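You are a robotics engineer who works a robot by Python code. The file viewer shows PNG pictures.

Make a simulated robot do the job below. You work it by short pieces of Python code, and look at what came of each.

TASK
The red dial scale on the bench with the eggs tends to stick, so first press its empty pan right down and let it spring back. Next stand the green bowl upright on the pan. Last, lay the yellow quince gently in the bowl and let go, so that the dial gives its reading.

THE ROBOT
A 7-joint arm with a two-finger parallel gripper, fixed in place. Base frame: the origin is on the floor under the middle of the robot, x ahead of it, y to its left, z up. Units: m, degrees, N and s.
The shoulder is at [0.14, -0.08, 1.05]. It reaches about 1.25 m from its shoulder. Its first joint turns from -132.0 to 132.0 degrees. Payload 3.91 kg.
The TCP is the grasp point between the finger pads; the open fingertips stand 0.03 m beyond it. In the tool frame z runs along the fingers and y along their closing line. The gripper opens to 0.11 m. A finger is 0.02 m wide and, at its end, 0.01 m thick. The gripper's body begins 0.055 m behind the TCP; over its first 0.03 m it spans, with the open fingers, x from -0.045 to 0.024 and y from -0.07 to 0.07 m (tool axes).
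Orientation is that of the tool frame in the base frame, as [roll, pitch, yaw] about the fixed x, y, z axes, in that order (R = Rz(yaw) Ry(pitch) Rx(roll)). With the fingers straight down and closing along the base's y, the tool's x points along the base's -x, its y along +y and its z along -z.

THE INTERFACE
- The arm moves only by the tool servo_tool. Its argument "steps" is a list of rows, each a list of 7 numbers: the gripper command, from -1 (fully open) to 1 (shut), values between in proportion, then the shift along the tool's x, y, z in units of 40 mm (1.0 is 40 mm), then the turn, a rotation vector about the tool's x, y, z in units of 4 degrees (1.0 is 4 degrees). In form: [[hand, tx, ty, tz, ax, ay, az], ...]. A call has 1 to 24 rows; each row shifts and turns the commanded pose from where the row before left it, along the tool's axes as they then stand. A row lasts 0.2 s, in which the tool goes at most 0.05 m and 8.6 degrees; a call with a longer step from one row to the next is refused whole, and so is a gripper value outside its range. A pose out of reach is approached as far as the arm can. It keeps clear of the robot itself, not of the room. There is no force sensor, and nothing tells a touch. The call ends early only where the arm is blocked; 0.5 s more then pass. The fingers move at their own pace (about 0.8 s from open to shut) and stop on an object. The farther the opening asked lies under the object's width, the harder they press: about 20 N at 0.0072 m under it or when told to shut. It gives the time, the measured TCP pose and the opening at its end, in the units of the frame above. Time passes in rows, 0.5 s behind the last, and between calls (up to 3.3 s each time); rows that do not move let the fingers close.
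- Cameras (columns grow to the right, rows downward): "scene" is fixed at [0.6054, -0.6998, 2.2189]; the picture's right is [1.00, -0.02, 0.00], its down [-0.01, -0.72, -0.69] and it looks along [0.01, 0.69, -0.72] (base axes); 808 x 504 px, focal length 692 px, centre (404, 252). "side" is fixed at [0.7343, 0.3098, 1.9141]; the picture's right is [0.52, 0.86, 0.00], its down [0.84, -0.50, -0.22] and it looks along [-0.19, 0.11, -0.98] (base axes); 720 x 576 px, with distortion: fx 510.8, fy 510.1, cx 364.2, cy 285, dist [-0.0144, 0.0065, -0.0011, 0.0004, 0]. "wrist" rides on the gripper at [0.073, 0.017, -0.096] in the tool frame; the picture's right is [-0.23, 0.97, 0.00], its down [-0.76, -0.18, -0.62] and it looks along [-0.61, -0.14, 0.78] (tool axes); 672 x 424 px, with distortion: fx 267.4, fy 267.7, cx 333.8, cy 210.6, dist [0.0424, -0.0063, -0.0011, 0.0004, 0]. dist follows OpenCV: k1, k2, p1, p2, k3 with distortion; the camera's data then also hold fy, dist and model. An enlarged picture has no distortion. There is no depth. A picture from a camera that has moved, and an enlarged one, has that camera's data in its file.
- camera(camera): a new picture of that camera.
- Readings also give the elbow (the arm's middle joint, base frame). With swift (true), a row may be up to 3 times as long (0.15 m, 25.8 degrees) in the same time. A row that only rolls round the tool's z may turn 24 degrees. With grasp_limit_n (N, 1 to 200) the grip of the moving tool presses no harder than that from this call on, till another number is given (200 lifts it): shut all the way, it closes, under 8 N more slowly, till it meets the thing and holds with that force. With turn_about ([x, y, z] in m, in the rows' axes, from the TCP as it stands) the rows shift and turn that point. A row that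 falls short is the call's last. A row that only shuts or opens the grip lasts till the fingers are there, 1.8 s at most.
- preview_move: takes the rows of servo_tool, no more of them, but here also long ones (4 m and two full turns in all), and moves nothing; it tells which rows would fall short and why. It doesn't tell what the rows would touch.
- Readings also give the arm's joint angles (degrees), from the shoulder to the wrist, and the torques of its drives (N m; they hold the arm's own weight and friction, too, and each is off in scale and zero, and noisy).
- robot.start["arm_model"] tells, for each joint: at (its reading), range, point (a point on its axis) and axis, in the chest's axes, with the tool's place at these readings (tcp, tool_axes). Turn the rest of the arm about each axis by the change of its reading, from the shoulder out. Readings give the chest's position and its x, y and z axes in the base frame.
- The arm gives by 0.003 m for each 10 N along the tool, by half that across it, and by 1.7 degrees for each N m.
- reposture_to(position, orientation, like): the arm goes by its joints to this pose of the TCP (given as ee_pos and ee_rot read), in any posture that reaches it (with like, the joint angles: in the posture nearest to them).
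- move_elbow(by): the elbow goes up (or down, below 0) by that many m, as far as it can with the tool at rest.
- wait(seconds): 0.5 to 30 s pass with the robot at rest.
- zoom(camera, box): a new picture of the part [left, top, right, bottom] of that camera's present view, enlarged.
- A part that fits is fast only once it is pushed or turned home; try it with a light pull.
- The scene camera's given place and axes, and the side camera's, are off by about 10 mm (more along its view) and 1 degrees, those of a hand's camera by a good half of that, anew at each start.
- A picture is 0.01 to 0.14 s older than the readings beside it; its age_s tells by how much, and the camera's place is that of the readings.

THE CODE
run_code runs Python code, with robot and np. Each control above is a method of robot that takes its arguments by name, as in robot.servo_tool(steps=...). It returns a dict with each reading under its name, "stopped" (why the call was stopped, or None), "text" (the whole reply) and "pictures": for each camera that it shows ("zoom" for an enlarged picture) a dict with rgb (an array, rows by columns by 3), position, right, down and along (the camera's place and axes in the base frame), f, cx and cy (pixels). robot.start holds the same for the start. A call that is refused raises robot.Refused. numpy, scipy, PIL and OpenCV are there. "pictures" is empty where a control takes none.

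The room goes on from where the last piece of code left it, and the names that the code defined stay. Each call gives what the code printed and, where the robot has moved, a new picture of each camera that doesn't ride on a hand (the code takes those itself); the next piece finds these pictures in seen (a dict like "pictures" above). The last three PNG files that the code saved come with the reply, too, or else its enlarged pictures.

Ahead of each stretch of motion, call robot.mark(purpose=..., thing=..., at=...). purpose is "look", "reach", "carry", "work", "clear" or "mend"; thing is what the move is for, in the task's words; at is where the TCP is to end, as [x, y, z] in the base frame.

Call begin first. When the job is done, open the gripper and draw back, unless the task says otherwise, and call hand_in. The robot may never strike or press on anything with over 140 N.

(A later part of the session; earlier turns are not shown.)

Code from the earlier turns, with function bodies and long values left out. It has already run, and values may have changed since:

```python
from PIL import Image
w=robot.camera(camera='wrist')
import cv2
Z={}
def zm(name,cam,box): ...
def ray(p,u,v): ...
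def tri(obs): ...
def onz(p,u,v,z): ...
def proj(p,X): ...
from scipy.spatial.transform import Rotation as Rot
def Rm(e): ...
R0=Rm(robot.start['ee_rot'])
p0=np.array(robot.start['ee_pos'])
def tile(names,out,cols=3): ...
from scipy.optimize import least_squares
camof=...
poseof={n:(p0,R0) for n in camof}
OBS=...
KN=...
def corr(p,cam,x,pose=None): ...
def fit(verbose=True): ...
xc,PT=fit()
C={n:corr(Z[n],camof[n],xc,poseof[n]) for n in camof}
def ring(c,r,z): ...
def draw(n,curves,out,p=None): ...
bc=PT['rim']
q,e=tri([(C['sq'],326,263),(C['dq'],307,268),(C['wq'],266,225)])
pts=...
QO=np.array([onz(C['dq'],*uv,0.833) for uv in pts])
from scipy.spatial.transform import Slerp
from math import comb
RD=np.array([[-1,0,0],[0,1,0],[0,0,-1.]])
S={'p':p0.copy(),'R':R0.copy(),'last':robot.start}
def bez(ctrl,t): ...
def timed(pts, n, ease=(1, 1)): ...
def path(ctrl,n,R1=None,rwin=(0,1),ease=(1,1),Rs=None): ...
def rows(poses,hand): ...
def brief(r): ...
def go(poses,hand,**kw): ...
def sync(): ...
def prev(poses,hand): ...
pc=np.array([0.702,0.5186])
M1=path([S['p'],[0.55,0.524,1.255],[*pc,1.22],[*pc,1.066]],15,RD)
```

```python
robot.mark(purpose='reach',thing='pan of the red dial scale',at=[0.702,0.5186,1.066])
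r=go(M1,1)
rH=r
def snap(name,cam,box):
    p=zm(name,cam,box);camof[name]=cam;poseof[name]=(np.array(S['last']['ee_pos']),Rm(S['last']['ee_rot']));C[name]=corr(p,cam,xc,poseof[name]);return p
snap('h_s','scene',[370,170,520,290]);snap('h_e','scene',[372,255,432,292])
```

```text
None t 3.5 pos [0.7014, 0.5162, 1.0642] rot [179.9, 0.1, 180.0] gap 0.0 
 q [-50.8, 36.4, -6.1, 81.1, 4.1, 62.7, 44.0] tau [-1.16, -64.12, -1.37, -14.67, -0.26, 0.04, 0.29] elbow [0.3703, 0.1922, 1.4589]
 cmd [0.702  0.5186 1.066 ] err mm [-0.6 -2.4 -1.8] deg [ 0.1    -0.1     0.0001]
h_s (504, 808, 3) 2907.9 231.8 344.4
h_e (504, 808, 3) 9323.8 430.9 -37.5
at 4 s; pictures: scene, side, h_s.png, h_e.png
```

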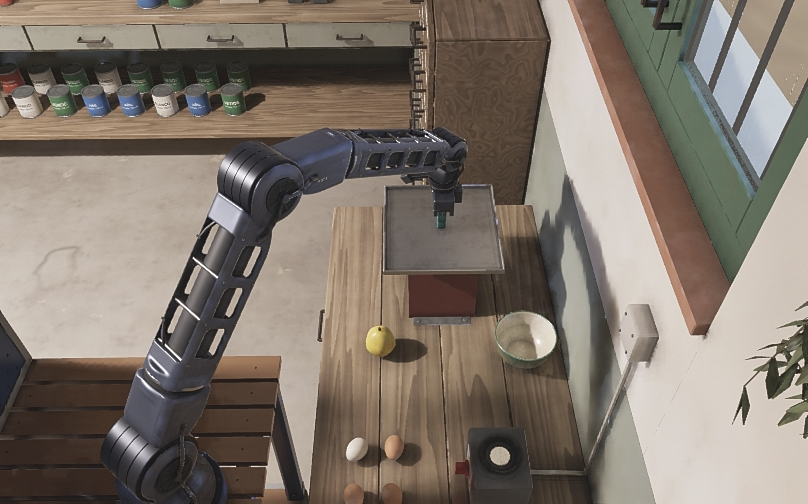

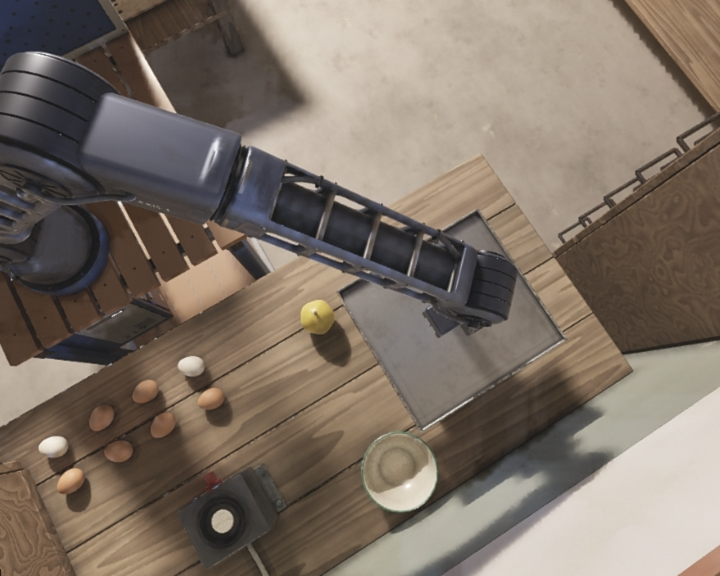

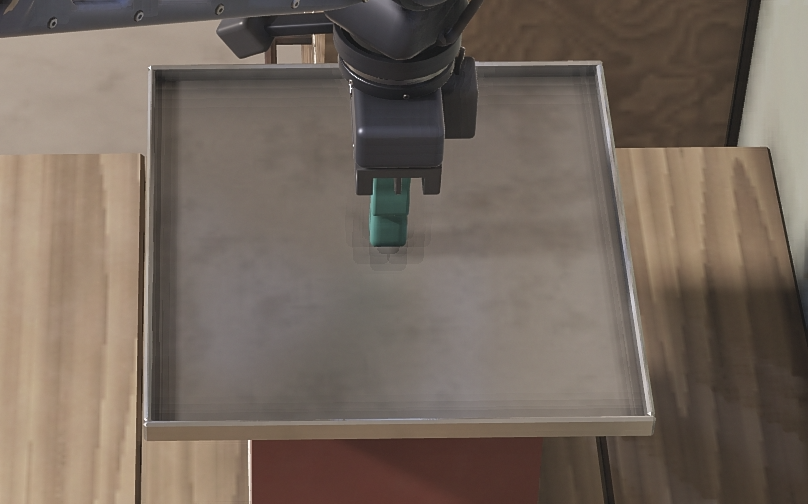

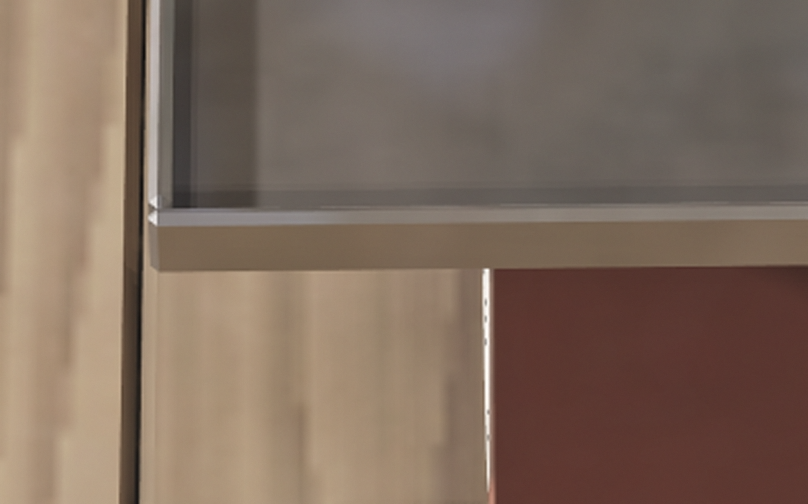

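```python
def edge(name):
    g=Z[name]['rgb'].astype(float)[:,560:760]
    red=(g[...,0]-g[...,1]).mean(1)/g.mean((1,2))
    d=np.diff(red);i=np.argmax(d);w_=np.clip(d[i-4:i+5],0,None);return (np.arange(i-4,i+5)*w_).sum()/w_.sum()
ppm=(proj(C['h_e'],[0.64,0.369,1.013])-proj(C['h_e'],[0.64,0.369,1.023]))[1]/10
e0=edge('h_e');print(e0,ppm)
def sink(name):
    snap(name,'scene',[372,255,432,292]);d=(edge(name)-e0)/ppm;print('pan down mm',round(d,2));return d
robot.mark(purpose='work',thing='pan of the red dial scale',at=[0.702,0.5186,1.03])
r=go(path([S['p'],[*pc,1.030]],7,ease=(.6,.6)),1)
sink('p1');snap('p1s','scene',[370,170,520,290])
```

```text
266.19001917666213 3.8588841776434606
None t 5.3 pos [0.7003, 0.518, 1.0429] rot [179.7, 0.0, 180.0] gap 0.0 
 q [-50.5, 37.3, -5.8, 82.1, 4.3, 60.6, 43.8] tau [0.85, -27.69, -3.0, 0.57, -0.84, -0.54, 0.03] elbow [0.3725, 0.1965, 1.452]
 cmd [0.702  0.5186 1.03  ] err mm [-1.7 -0.6 12.9] deg [ 0.3 -0.  -0. ]
p1 (504, 808, 3) 9323.8 430.9 -37.5
pan down mm 13.34
p1s (504, 808, 3) 2907.9 231.8 344.4
at 5 s; pictures: scene, side, p1.png, p1s.png
```

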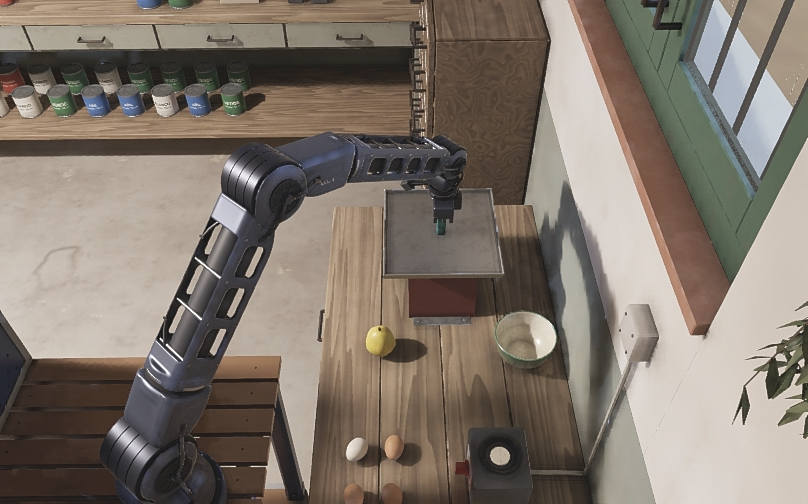

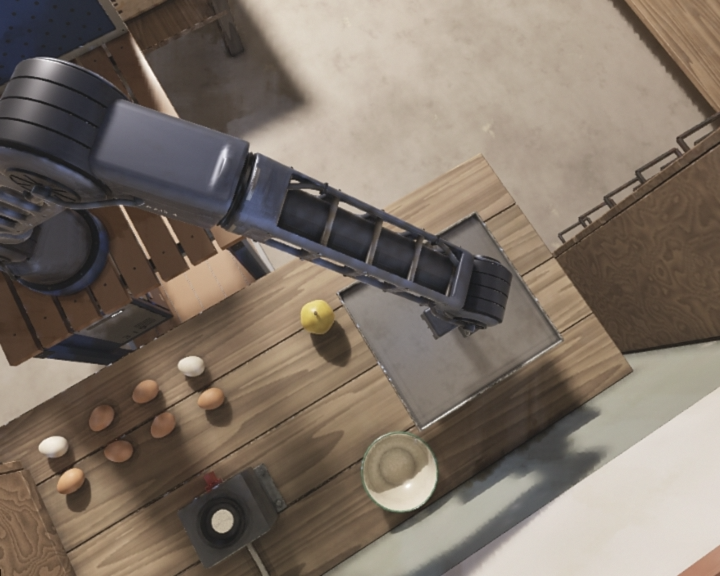

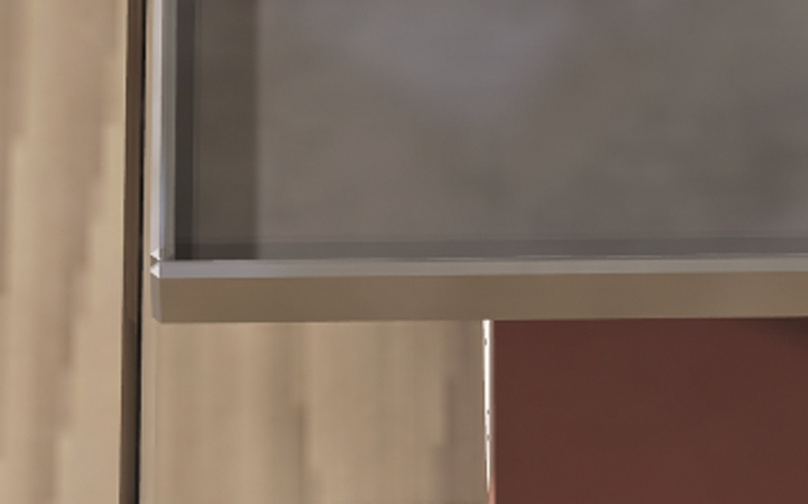

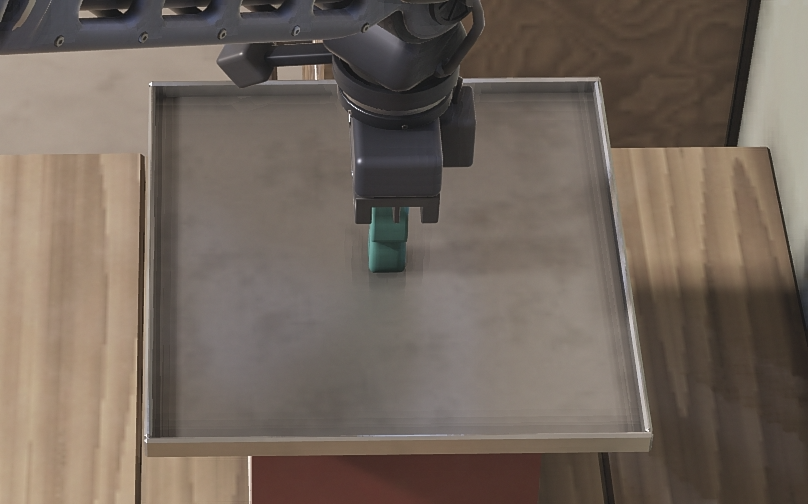

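```python
robot.mark(purpose='work',thing='pan of the red dial scale',at=[0.702,0.5186,1.035])
r=go(path([S['p'],[*pc,1.019]],3,ease=(.6,.6)),1)
sink('p2')
```

```text
None t 6.3 pos [0.7005, 0.518, 1.0383] rot [179.8, 0.0, 180.0] gap 0.0 
 q [-50.6, 37.6, -5.8, 82.2, 4.2, 60.3, 43.8] tau [-0.44, -13.74, -0.97, 4.16, -0.43, -1.11, 0.14] elbow [0.378, 0.2004, 1.4522]
 cmd [0.702  0.5186 1.019 ] err mm [-1.5 -0.6 19.3] deg [ 0.2 -0.  -0. ]
p2 (504, 808, 3) 9323.8 430.9 -37.5
pan down mm 18.25
at 6 s; pictures: scene, side, p2.png
```

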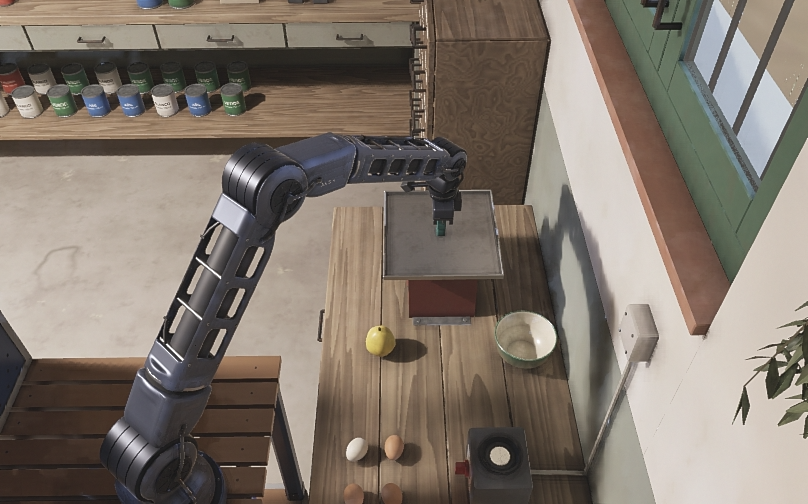

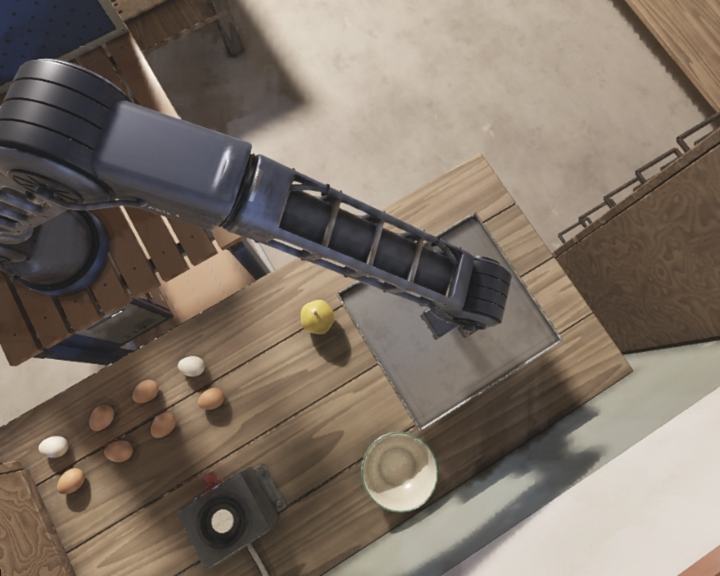

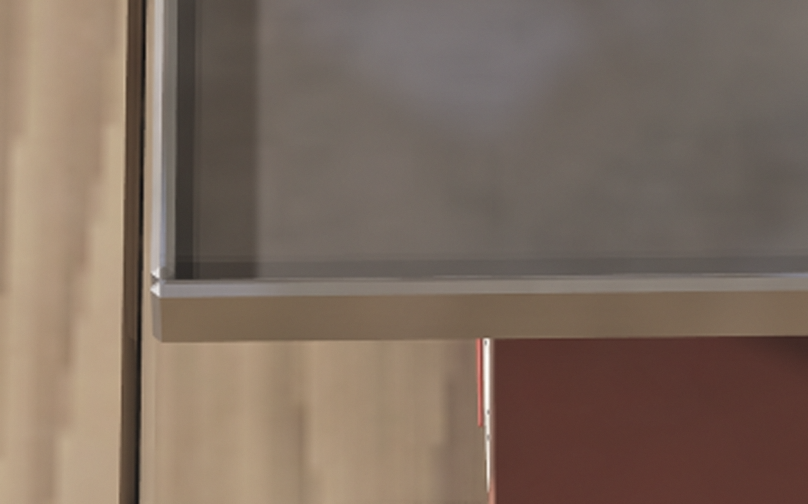

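```python
r=go(path([S['p'],[*pc,1.014]],2,ease=(.6,.6)),1)
sink('p3')
```

```text
None t 7.0 pos [0.7011, 0.5178, 1.0365] rot [179.8, 0.0, 180.0] gap 0.0 
 q [-50.5, 37.7, -5.7, 82.3, 4.2, 60.1, 43.8] tau [0.52, -7.9, 0.06, 6.15, -0.48, -1.27, 0.16] elbow [0.3758, 0.1997, 1.4484]
 cmd [0.702  0.5186 1.014 ] err mm [-0.9 -0.8 22.5] deg [ 0.2 -0.  -0. ]
p3 (504, 808, 3) 9323.8 430.9 -37.5
pan down mm 20.03
at 7 s; pictures: scene, side, p3.png
```

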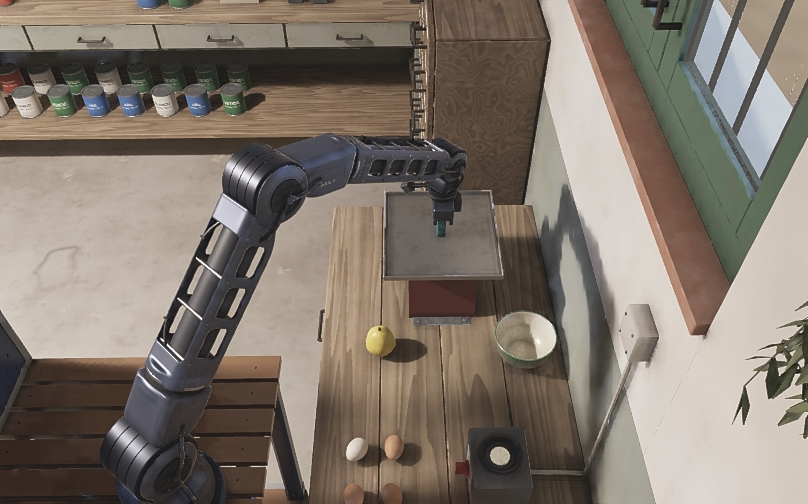

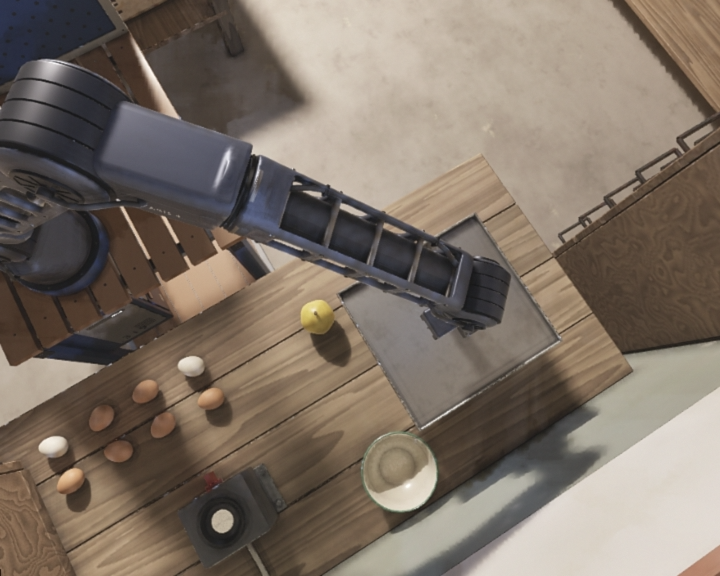

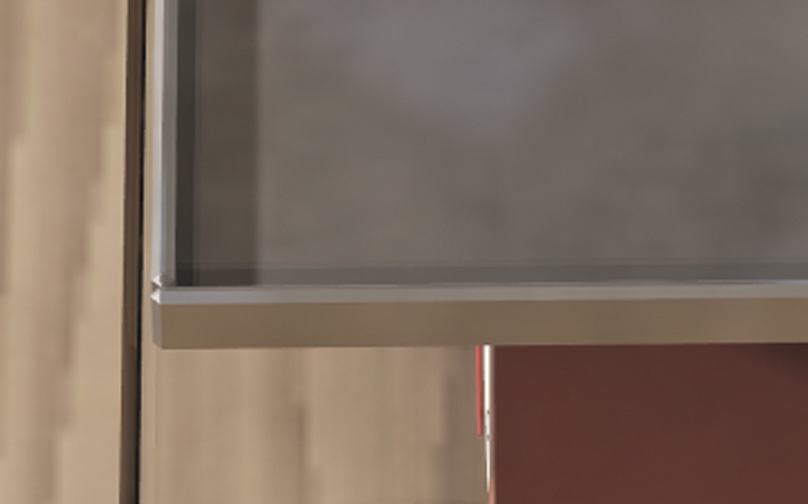

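```python
r=go(path([S['p'],[*pc,1.010]],2,ease=(.6,.6)),1)
sink('p4')
```

```text
None t 7.8 pos [0.7006, 0.5165, 1.0337] rot [179.7, 0.0, 180.0] gap 0.0 
 q [-50.5, 37.9, -5.7, 82.4, 4.3, 59.8, 43.8] tau [-0.16, -0.85, -0.12, 8.32, -0.47, -1.38, 0.13] elbow [0.376, 0.2001, 1.45]
 cmd [0.702  0.5186 1.01  ] err mm [-1.4 -2.1 23.7] deg [ 0.3 -0.  -0. ]
p4 (504, 808, 3) 9323.8 430.9 -37.5
pan down mm 22.51
at 8 s; pictures: scene, side, p4.png
```

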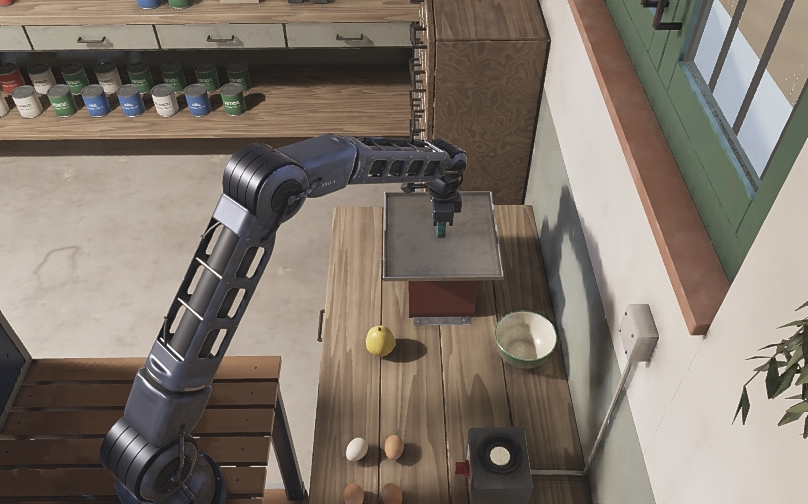

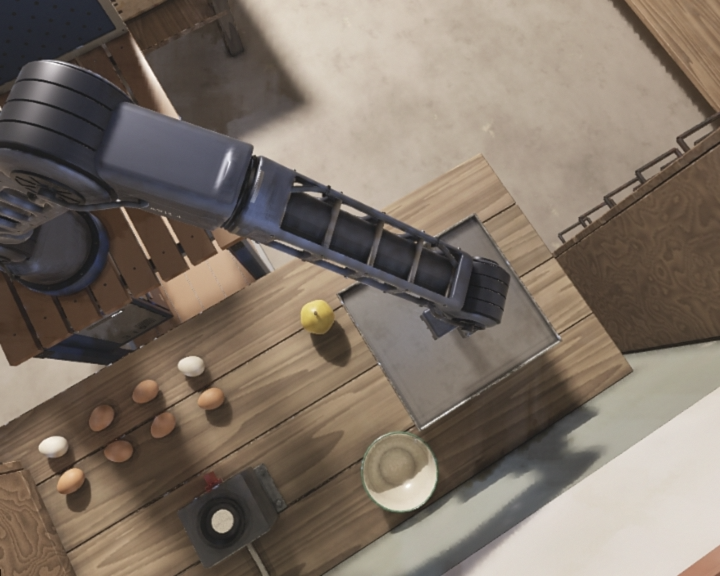

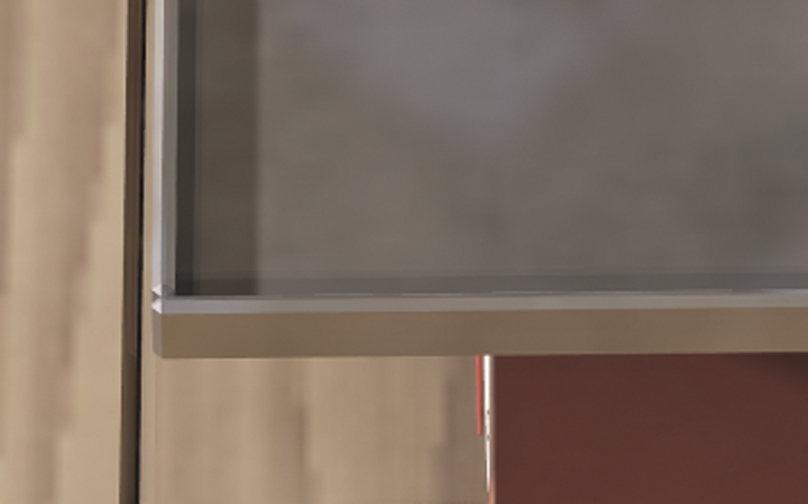

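```python
def onx(p,u,v,x):
    o,d=ray(p,u,v);return o+d*(x-o[0])/d[0]
for x in(0.614,0.617,0.62):
    c_=onx(C['dial0'],327,195,x);t_=onx(C['dial0'],387,143,x);f5=onx(C['dial0'],257,165,x)
    L=np.linalg.norm(t_-c_)
    print(x,c_,t_,L,'zero ang',np.degrees(np.arctan2(-(t_-c_)[1],(t_-c_)[2])),'five ang',np.degrees(np.arctan2(-(f5-c_)[1],(f5-c_)[2])))
    print([(a_,proj(C['p4'],c_+L*np.array([0,-np.sin(np.radians(a_)),np.cos(np.radians(a_))])).round(0).tolist()) for a_ in(60,80,90,100,110,120,135,150,165)])
T=np.hstack([Z[n]['rgb'][250:504,440:540] for n in('h_e','p1','p2','p3','p4')])
Image.fromarray(T).resize((1500,762),Image.BICUBIC).save('cmp.png')
```

```text
0.614 [0.614  0.5204 0.906 ] [0.614  0.567  0.8618] 0.06419534308710015 zero ang -133.44343870862627 five ang 134.20366432681362
[(60, [453.0, 193.0]), (80, [454.0, 298.0]), (90, [454.0, 342.0]), (100, [455.0, 377.0]), (110, [455.0, 403.0]), (120, [455.0, 419.0]), (135, [454.0, 424.0]), (150, [453.0, 407.0]), (165, [452.0, 369.0])]
0.617 [0.617  0.5202 0.9025] [0.617  0.5672 0.858 ] 0.06470129998366232 zero ang -133.44343870862627 five ang 134.20366432681348
[(60, [469.0, 206.0]), (80, [470.0, 313.0]), (90, [471.0, 356.0]), (100, [471.0, 392.0]), (110, [471.0, 418.0]), (120, [470.0, 434.0]), (135, [470.0, 439.0]), (150, [469.0, 421.0]), (165, [467.0, 383.0])]
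0.62 [0.62  0.52  0.899] [0.62   0.5674 0.8542] 0.06520725688022466 zero ang -133.44343870862627 five ang 134.2036643268136
[(60, [485.0, 220.0]), (80, [486.0, 327.0]), (90, [487.0, 371.0]), (100, [487.0, 406.0]), (110, [487.0, 433.0]), (120, [486.0, 449.0]), (135, [485.0, 454.0]), (150, [484.0, 436.0]), (165, [483.0, 397.0])]
at 8 s; pictures: cmp.png
```

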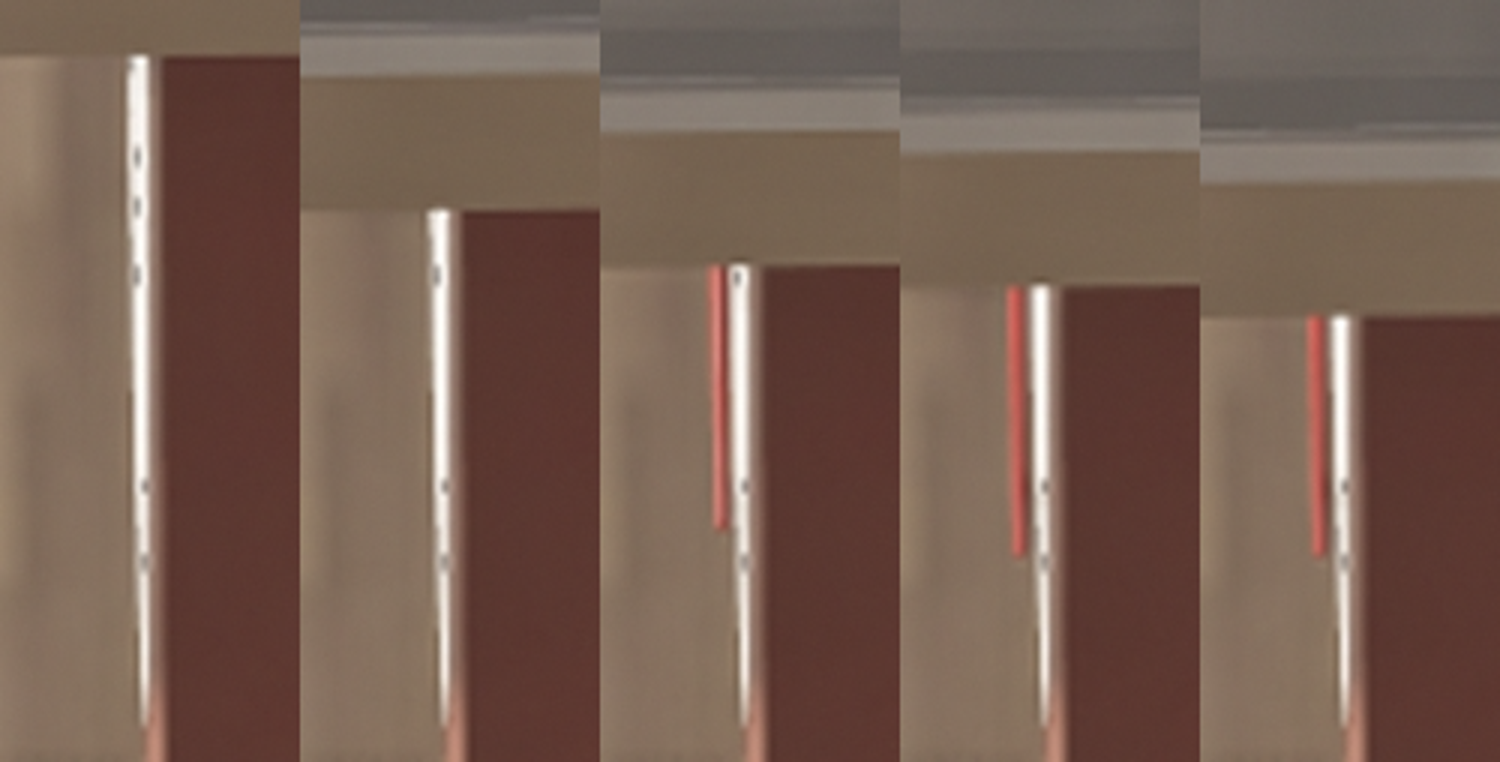

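```python
r=go(path([S['p'],[*pc,1.002]],3,ease=(.6,.6)),1)
sink('p5')
```

```text
None t 8.6 pos [0.7011, 0.5169, 1.0311] rot [179.5, 0.1, -179.9] gap 0.0 
 q [-50.4, 37.9, -5.6, 82.6, 4.4, 59.3, 43.7] tau [0.06, 8.54, -0.22, 12.51, -0.7, -1.14, 0.15] elbow [0.3782, 0.1994, 1.4482]
 cmd [0.702  0.5186 1.002 ] err mm [-0.9 -1.7 29.1] deg [ 0.5001 -0.0996  0.1004]
p5 (504, 808, 3) 9323.8 430.9 -37.5
pan down mm 25.6
at 9 s; pictures: scene, side, p5.png
```

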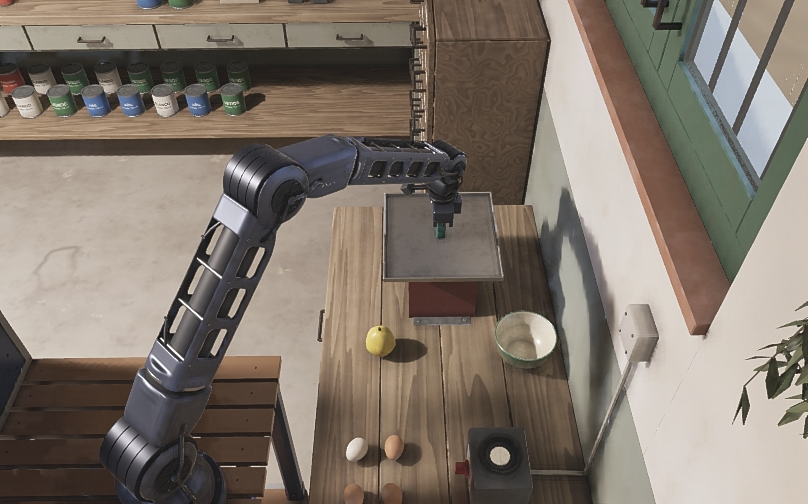

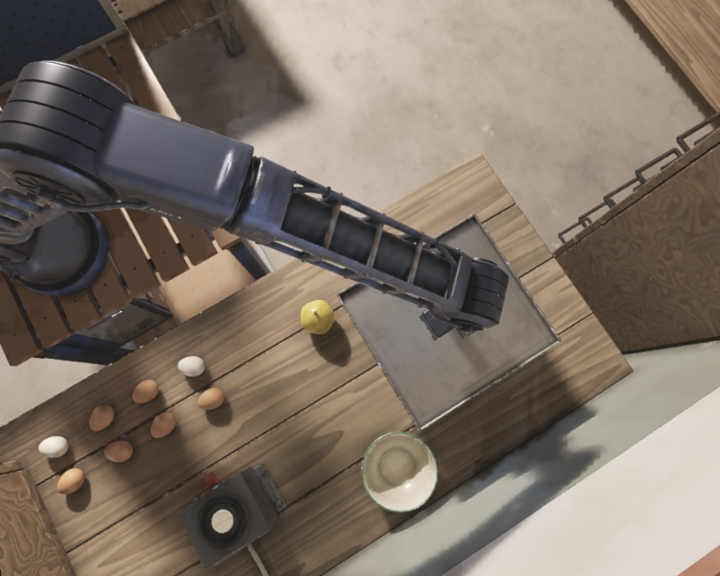

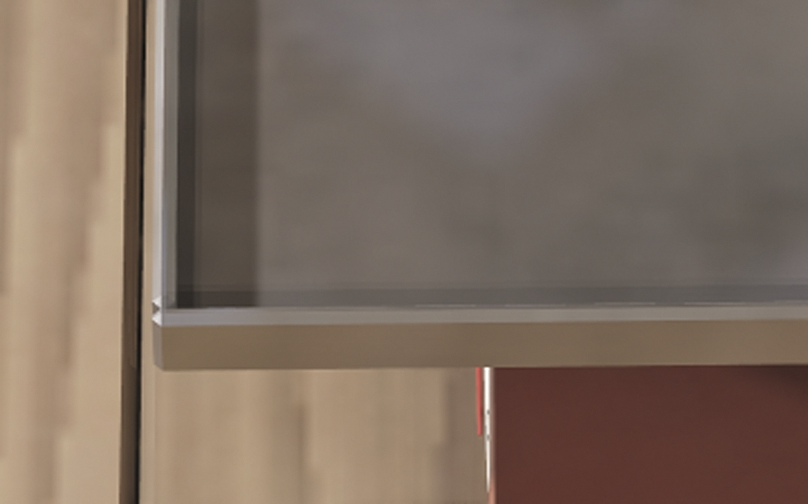

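```python
r=go(path([S['p'],[*pc,0.996]],3,ease=(.6,.6)),1)
sink('p6')
```

```text
stopped in row 3: the arm was blocked; the commanded pose is now the measured one t 9.8 pos [0.7001, 0.5179, 1.0439] rot [179.4, 0.0, -179.9] gap 0.0 
 q [-50.3, 37.3, -5.5, 82.2, 4.3, 60.3, 43.8] tau [0.06, -27.72, -2.15, 1.24, -2.04, 0.44, 0.17] elbow [0.3744, 0.1965, 1.4525]
 cmd [0.702  0.5186 0.996 ] err mm [-1.9 -0.7 47.9] deg [0.6    0.0005 0.1   ]
p6 (504, 808, 3) 9323.8 430.9 -37.5
pan down mm 13.77
at 10 s; pictures: scene, side, p6.png
```

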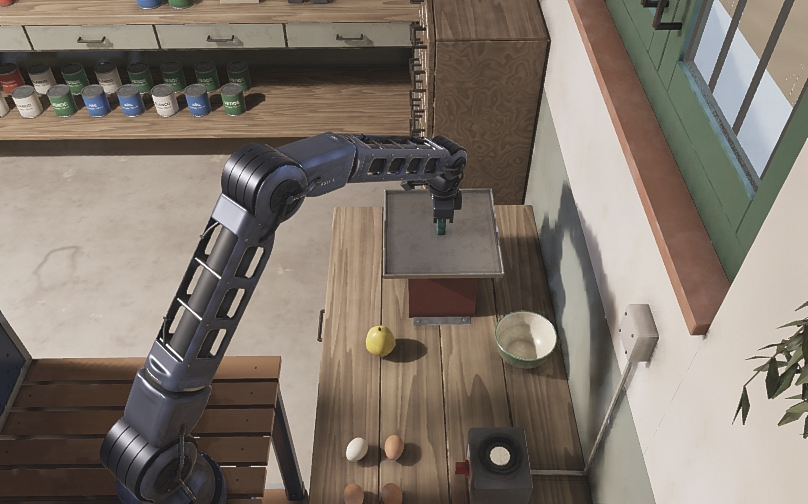

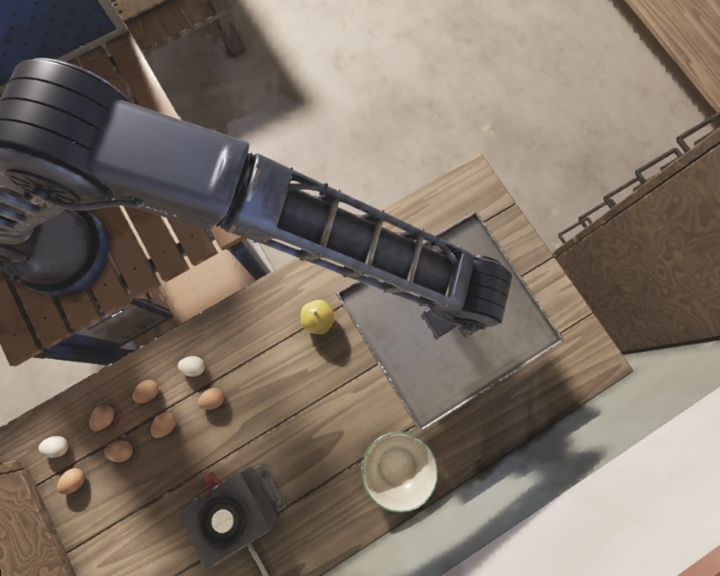

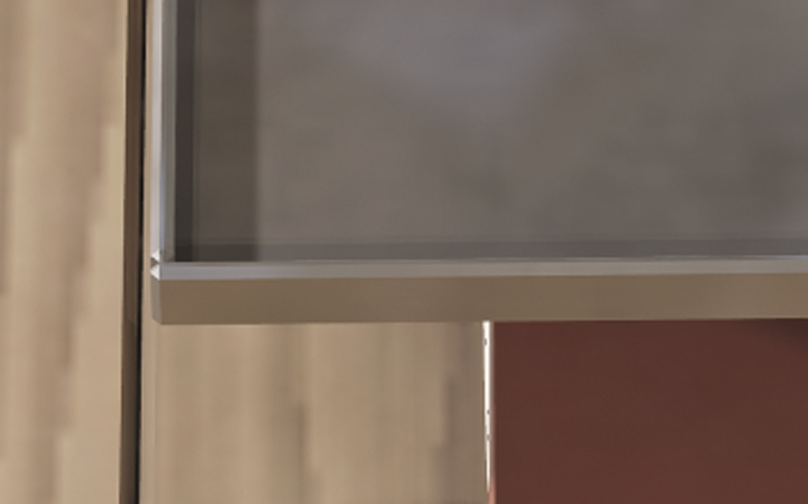

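```python
S['p']=np.array([0.7008,0.517,1.030]);S['R']=Rm([179.5,0.05,-179.9])
def Rx(a):return Rot.from_euler('x',a,degrees=True).as_matrix()
def Ry(a):return Rot.from_euler('y',a,degrees=True).as_matrix()
def Rz(a):return Rot.from_euler('z',a,degrees=True).as_matrix()
def boxpts(lo,hi,s=0.008):
    g=[np.linspace(a,b,max(2,int((b-a)/s)+1)) for a,b in zip(lo,hi)];return np.array(np.meshgrid(*g)).reshape(3,-1).T
def toolpts(gap):
    g=gap/2
    return np.vstack([boxpts([-.01,g,-.005],[.01,g+.011,.03],.004),boxpts([-.01,-g-.011,-.005],[.01,-g,.03],.004),boxpts([-.012,g,-.06],[.012,g+.022,-.005],.004),boxpts([-.012,-g-.022,-.06],[.012,-g,-.005],.004),
      boxpts([-.045,-.07,-.125],[.024,.07,-.055]),boxpts([0,-.01,-.14],[.10,.045,-.08]),boxpts([-.06,-.06,-.26],[.06,.06,-.125],.015)])
def dbox(P,lo,hi):return np.linalg.norm(np.maximum(np.maximum(np.array(lo)-P,P-np.array(hi)),0),axis=1).min()
PAN=([0.561,0.368,1.02],[0.843,0.67,1.039]);BODY=([0.617,0.42,0.8],[0.795,0.62,1.02])
def clear(poses,T,obs):
    return np.array([[dbox(p+T@R.T,*o) for o in obs] for p,R in poses])
bc=np.array([0.901,0.3035])
RB=Rx(12.5)@RD
GB=np.array([bc[0],bc[1]-0.0716,0.864])
PB=GB-0.06*RB[:,2]
M2=path([S['p'],[0.701,0.517,1.2],[0.80,0.34,1.16],PB-0.2*RB[:,2],PB],17,RB,rwin=(0.2,0.85))
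prev(M2,0.2)
print(np.c_[[p for p,_ in M2],clear(M2,toolpts(0.045),[PAN,BODY])])
```

```text
n 17 max step 0.04170514055077249 2.023974121829382
every row is in reach
[[0.7009 0.5169 1.0378 0.     0.    ]
 [0.7021 0.5147 1.0595 0.     0.0092]
 [0.7076 0.5051 1.0907 0.0214 0.0404]
 [0.7206 0.4822 1.1203 0.051  0.07  ]
 [0.7394 0.4497 1.1379 0.0685 0.0875]
 [0.7602 0.4141 1.1443 0.0743 0.095 ]
 [0.7814 0.3783 1.1429 0.0734 0.0951]
 [0.8027 0.3432 1.1355 0.0686 0.0975]
 [0.8237 0.3095 1.1227 0.062  0.1082]
 [0.844  0.2781 1.1043 0.0663 0.1263]
 [0.8629 0.2504 1.0796 0.0816 0.1479]
 [0.8793 0.2288 1.048  0.1024 0.1695]
 [0.8913 0.216  1.0113 0.1068 0.1749]
 [0.8979 0.2126 0.9755 0.1038 0.172 ]
 [0.9004 0.2146 0.9469 0.1026 0.1697]
 [0.901  0.2176 0.9287 0.1024 0.1674]
 [0.901  0.2189 0.9226 0.1024 0.1663]]
at 10 s; pictures: scene, side
```

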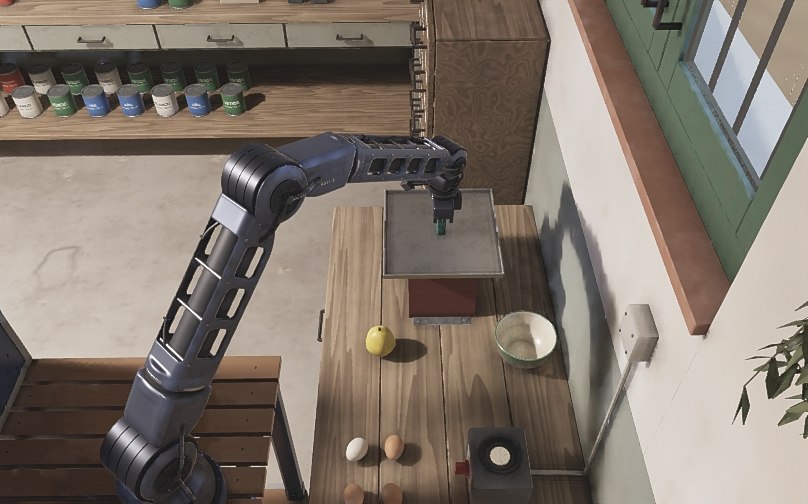

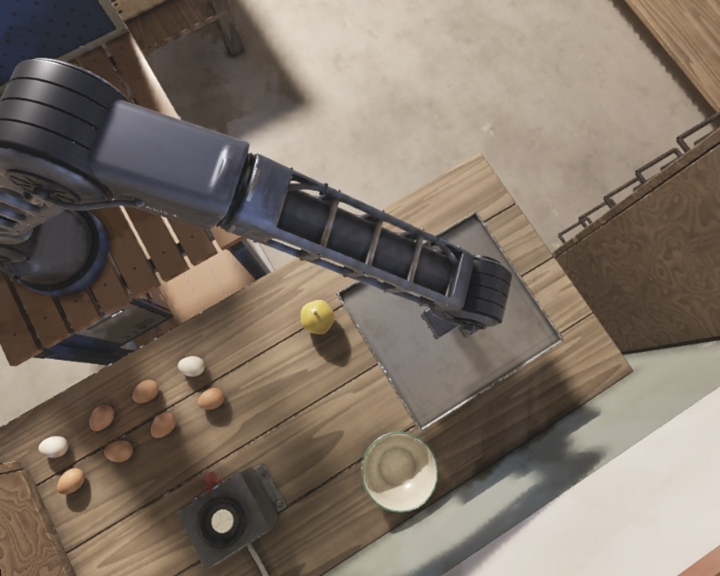

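```python
def H(gap):return 1-2*gap/0.11
robot.mark(purpose='reach',thing='green bowl',at=PB.tolist())
r=go(M2,[1]*4+[H(0.04)]*13)
sink('p7')
def wsnap(name):
    p=robot.camera(camera='wrist')['pictures']['wrist'];Z[name]=p;camof[name]='wrist';poseof[name]=(np.array(S['last']['ee_pos']),Rm(S['last']['ee_rot']));C[name]=corr(p,'wrist',xc,poseof[name]);return p
def drawbig(n,curves,out,k=2):
    p=C[n];im=np.ascontiguousarray(np.array(Image.fromarray(p['rgb']).resize((p['rgb'].shape[1]*k,p['rgb'].shape[0]*k),Image.BICUBIC)))
    for cv_,col in curves:
        for X in cv_:
            if (X-p['position'])@p['along']>0.01:
                q=proj(p,X)*k
                if np.abs(q).max()<1e4:cv2.circle(im,(int(round(q[0])),int(round(q[1]))),2,col,-1)
    Image.fromarray(im).save(out)
wsnap('wb')
drawbig('wb',[(ring(bc,0.0747,0.871),(255,0,0)),(ring(bc,0.0656,0.831),(0,0,255)),(ring(bc,0.037,0.804),(255,0,255))],'wb.png')
snap('sb2','scene',[460,260,600,380])
```

```text
None t 13.8 pos [0.9013, 0.2187, 0.9194] rot [167.7, -0.1, -179.8] gap 0.0399 
 q [-19.9, 42.8, -2.0, 88.7, 18.2, 46.2, 5.8] tau [-1.52, -68.11, -0.35, -14.19, 0.16, -0.1, 0.07] elbow [0.5169, 0.0543, 1.416]
 cmd [0.901  0.2189 0.9226] err mm [ 0.3    -0.2136 -3.1778] deg [-0.2002  0.0997  0.2002]
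p7 (504, 808, 3) 9323.8 430.9 -37.5
pan down mm -2.44
sb2 (504, 808, 3) 2907.9 -125.2 -33.6
at 14 s; pictures: scene, side, p7.png, wb.png, sb2.png
```

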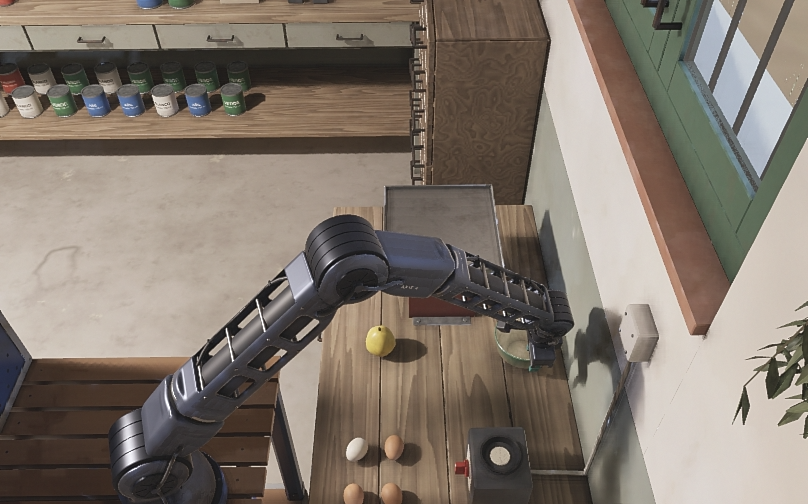

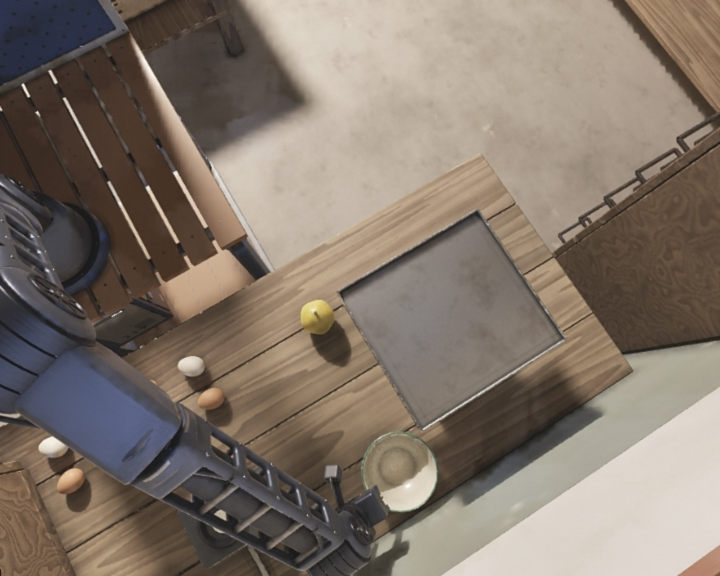

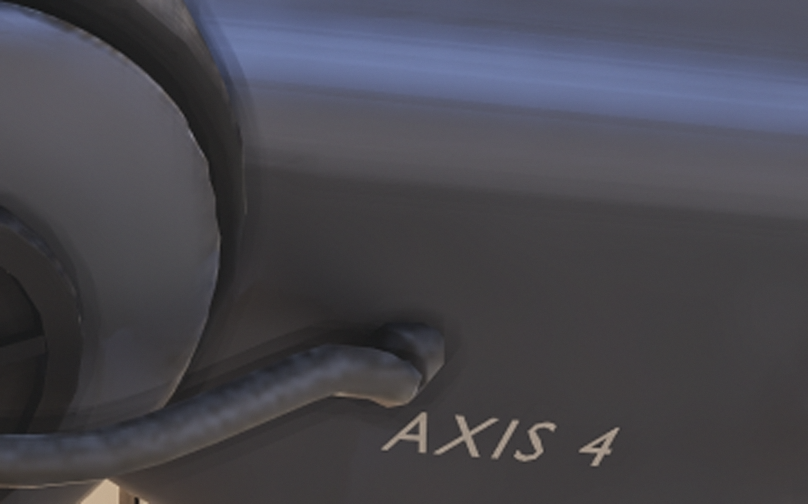

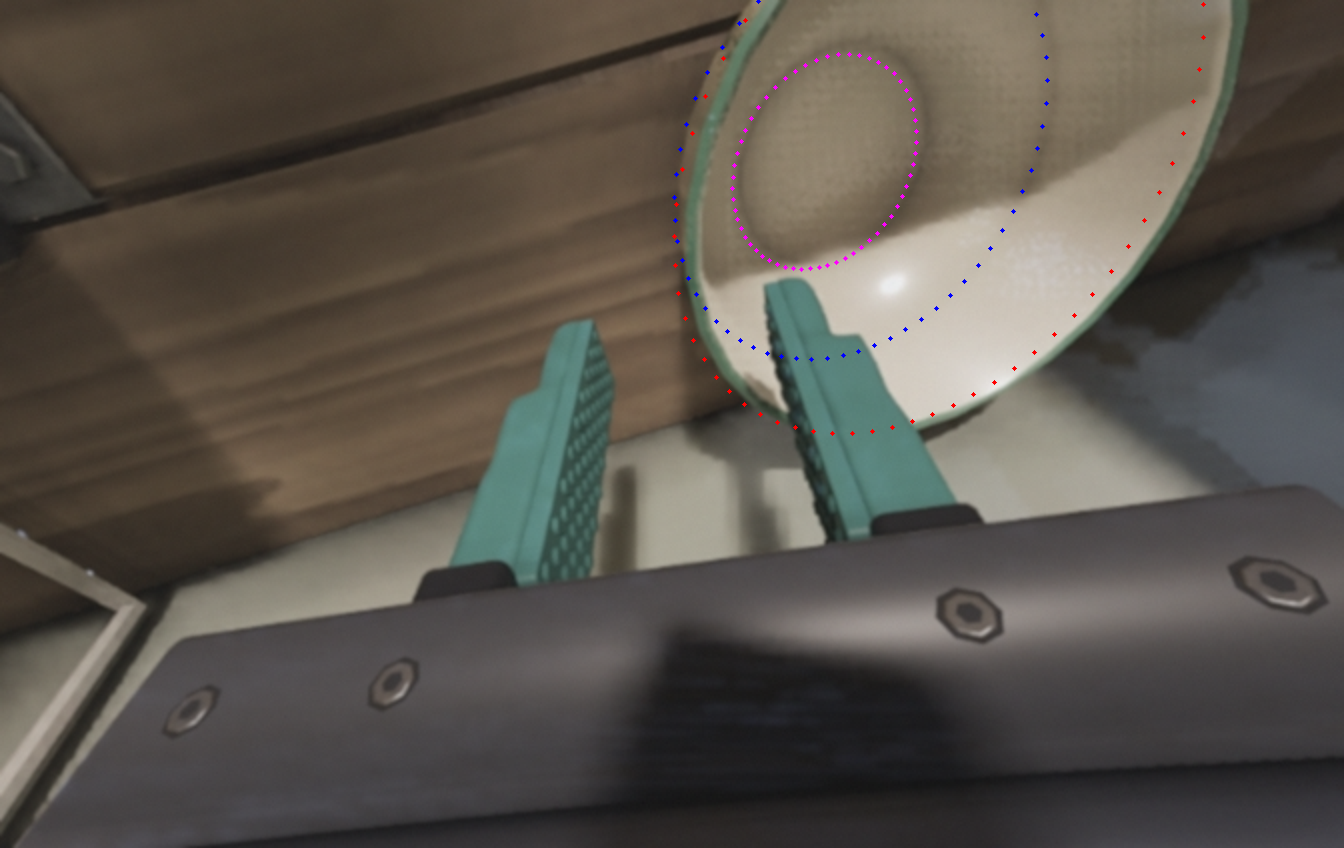

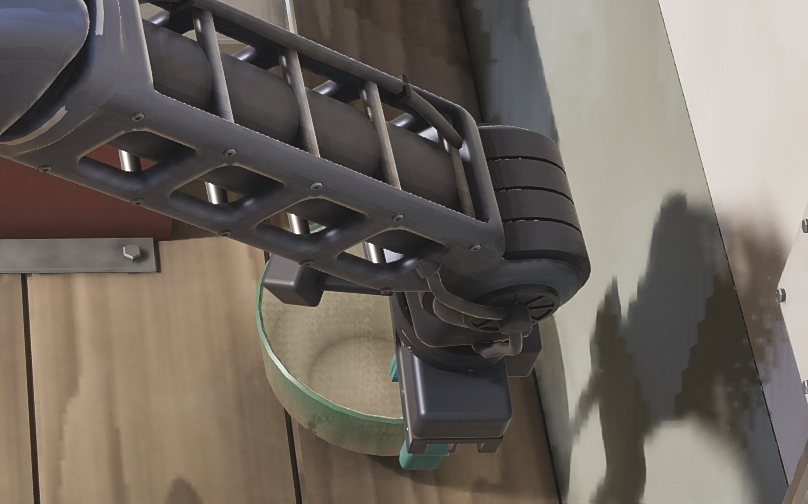

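```python
snap('span2','scene',[325,175,545,290])
for n in('span','span2'):
    g=Z[n]['rgb'].astype(float).mean(2)[60:110,420:600].mean(1);d=np.diff(g);print(n,'far rim edge row',60+np.argmax(d),60+np.argmin(d))
def greenpts(n,box=None):
    im=Z[n]['rgb'].astype(float);m=(im[...,1]-im[...,0]>8)&(im[...,1]-im[...,2]>4)
    return m
wr=np.array([(757,3),(725,58),(700,125),(687,200),(685,262),(697,325),(725,380),(770,420),(1249,5),(1240,75),(1213,160),(1180,225),(1135,288),(1080,342),(1010,390),(940,422)])/2
dr=[(157,300),(558,300),(357,87),(362,513),(215,152),(505,158),(215,447),(500,450)]
sr=[(195,228),(565,252),(360,94),(390,391),(240,130),(500,143),(255,343),(520,350)]
def fitring(sets,x0):
    def res(x):
        r=[]
        for n,pts,s in sets:
            for uv in pts:r.append((np.linalg.norm(onz(C[n],*uv,x[2])[:2]-x[:2])-x[3])/s)
        return np.array(r+[(x[3]-0.0747)/0.0004])
    s=least_squares(res,x0);return s.x,s.fun
print(fitring([('wb',wr,.001)],[*bc,0.871,0.0747]))
print(fitring([('wb',wr,.001),('db',dr,.002),('sb',sr,.002)],[*bc,0.871,0.0747]))
pp,RR=poseof['wb']
for t in([.01,.0207,.0284],[.01,-.0207,.0284],[-.01,-.0207,.0284]):print(t,proj(C['wb'],pp+RR@np.array(t))*2)
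snap('wbz','wrist',[270,0,480,230]);snap('db2','side',[320,415,460,545])
```

```text
span2 (504, 808, 3) 2542.9 290.1 323.6
span far rim edge row 76 79
span2 far rim edge row 76 79
(array([0.8973, 0.3045, 0.8808, 0.0747]), array([ 0.251 ,  0.701 ,  0.5296, -0.2402, -0.2682, -0.3033, -0.0593,
        0.1899, -1.6731, -1.1245,  0.0524,  1.1655,  1.9012,  1.091 ,
       -0.8028, -1.605 , -0.0779]))
(array([0.8981, 0.3038, 0.8807, 0.0746]), array([ 0.4047,  0.7023,  0.3508, -0.6249, -0.8279, -1.0383, -0.9295,
       -0.7331, -0.4732, -0.018 ,  0.9784,  1.8972,  2.3854,  1.2885,
       -0.9647, -2.1011, -0.3309, -0.3392, -0.6435,  0.3944, -1.0903,
       -0.6052,  0.0452, -0.0952, -0.8018,  0.8421, -3.5394,  3.4492,
       -2.4667, -2.2405,  2.5693,  2.5497, -0.3419]))
[0.01, 0.0207, 0.0284] [760.5661 282.7596]
[0.01, -0.0207, 0.0284] [593.2817 318.0498]
[-0.01, -0.0207, 0.0284] [615.8717 383.3832]
wbz (422, 672, 3) 503.4 260.0 385.8
db2 (579, 720, 3) 2249.8 246.0 -574.3
at 14 s; pictures: span2.png, wbz.png, db2.png
```

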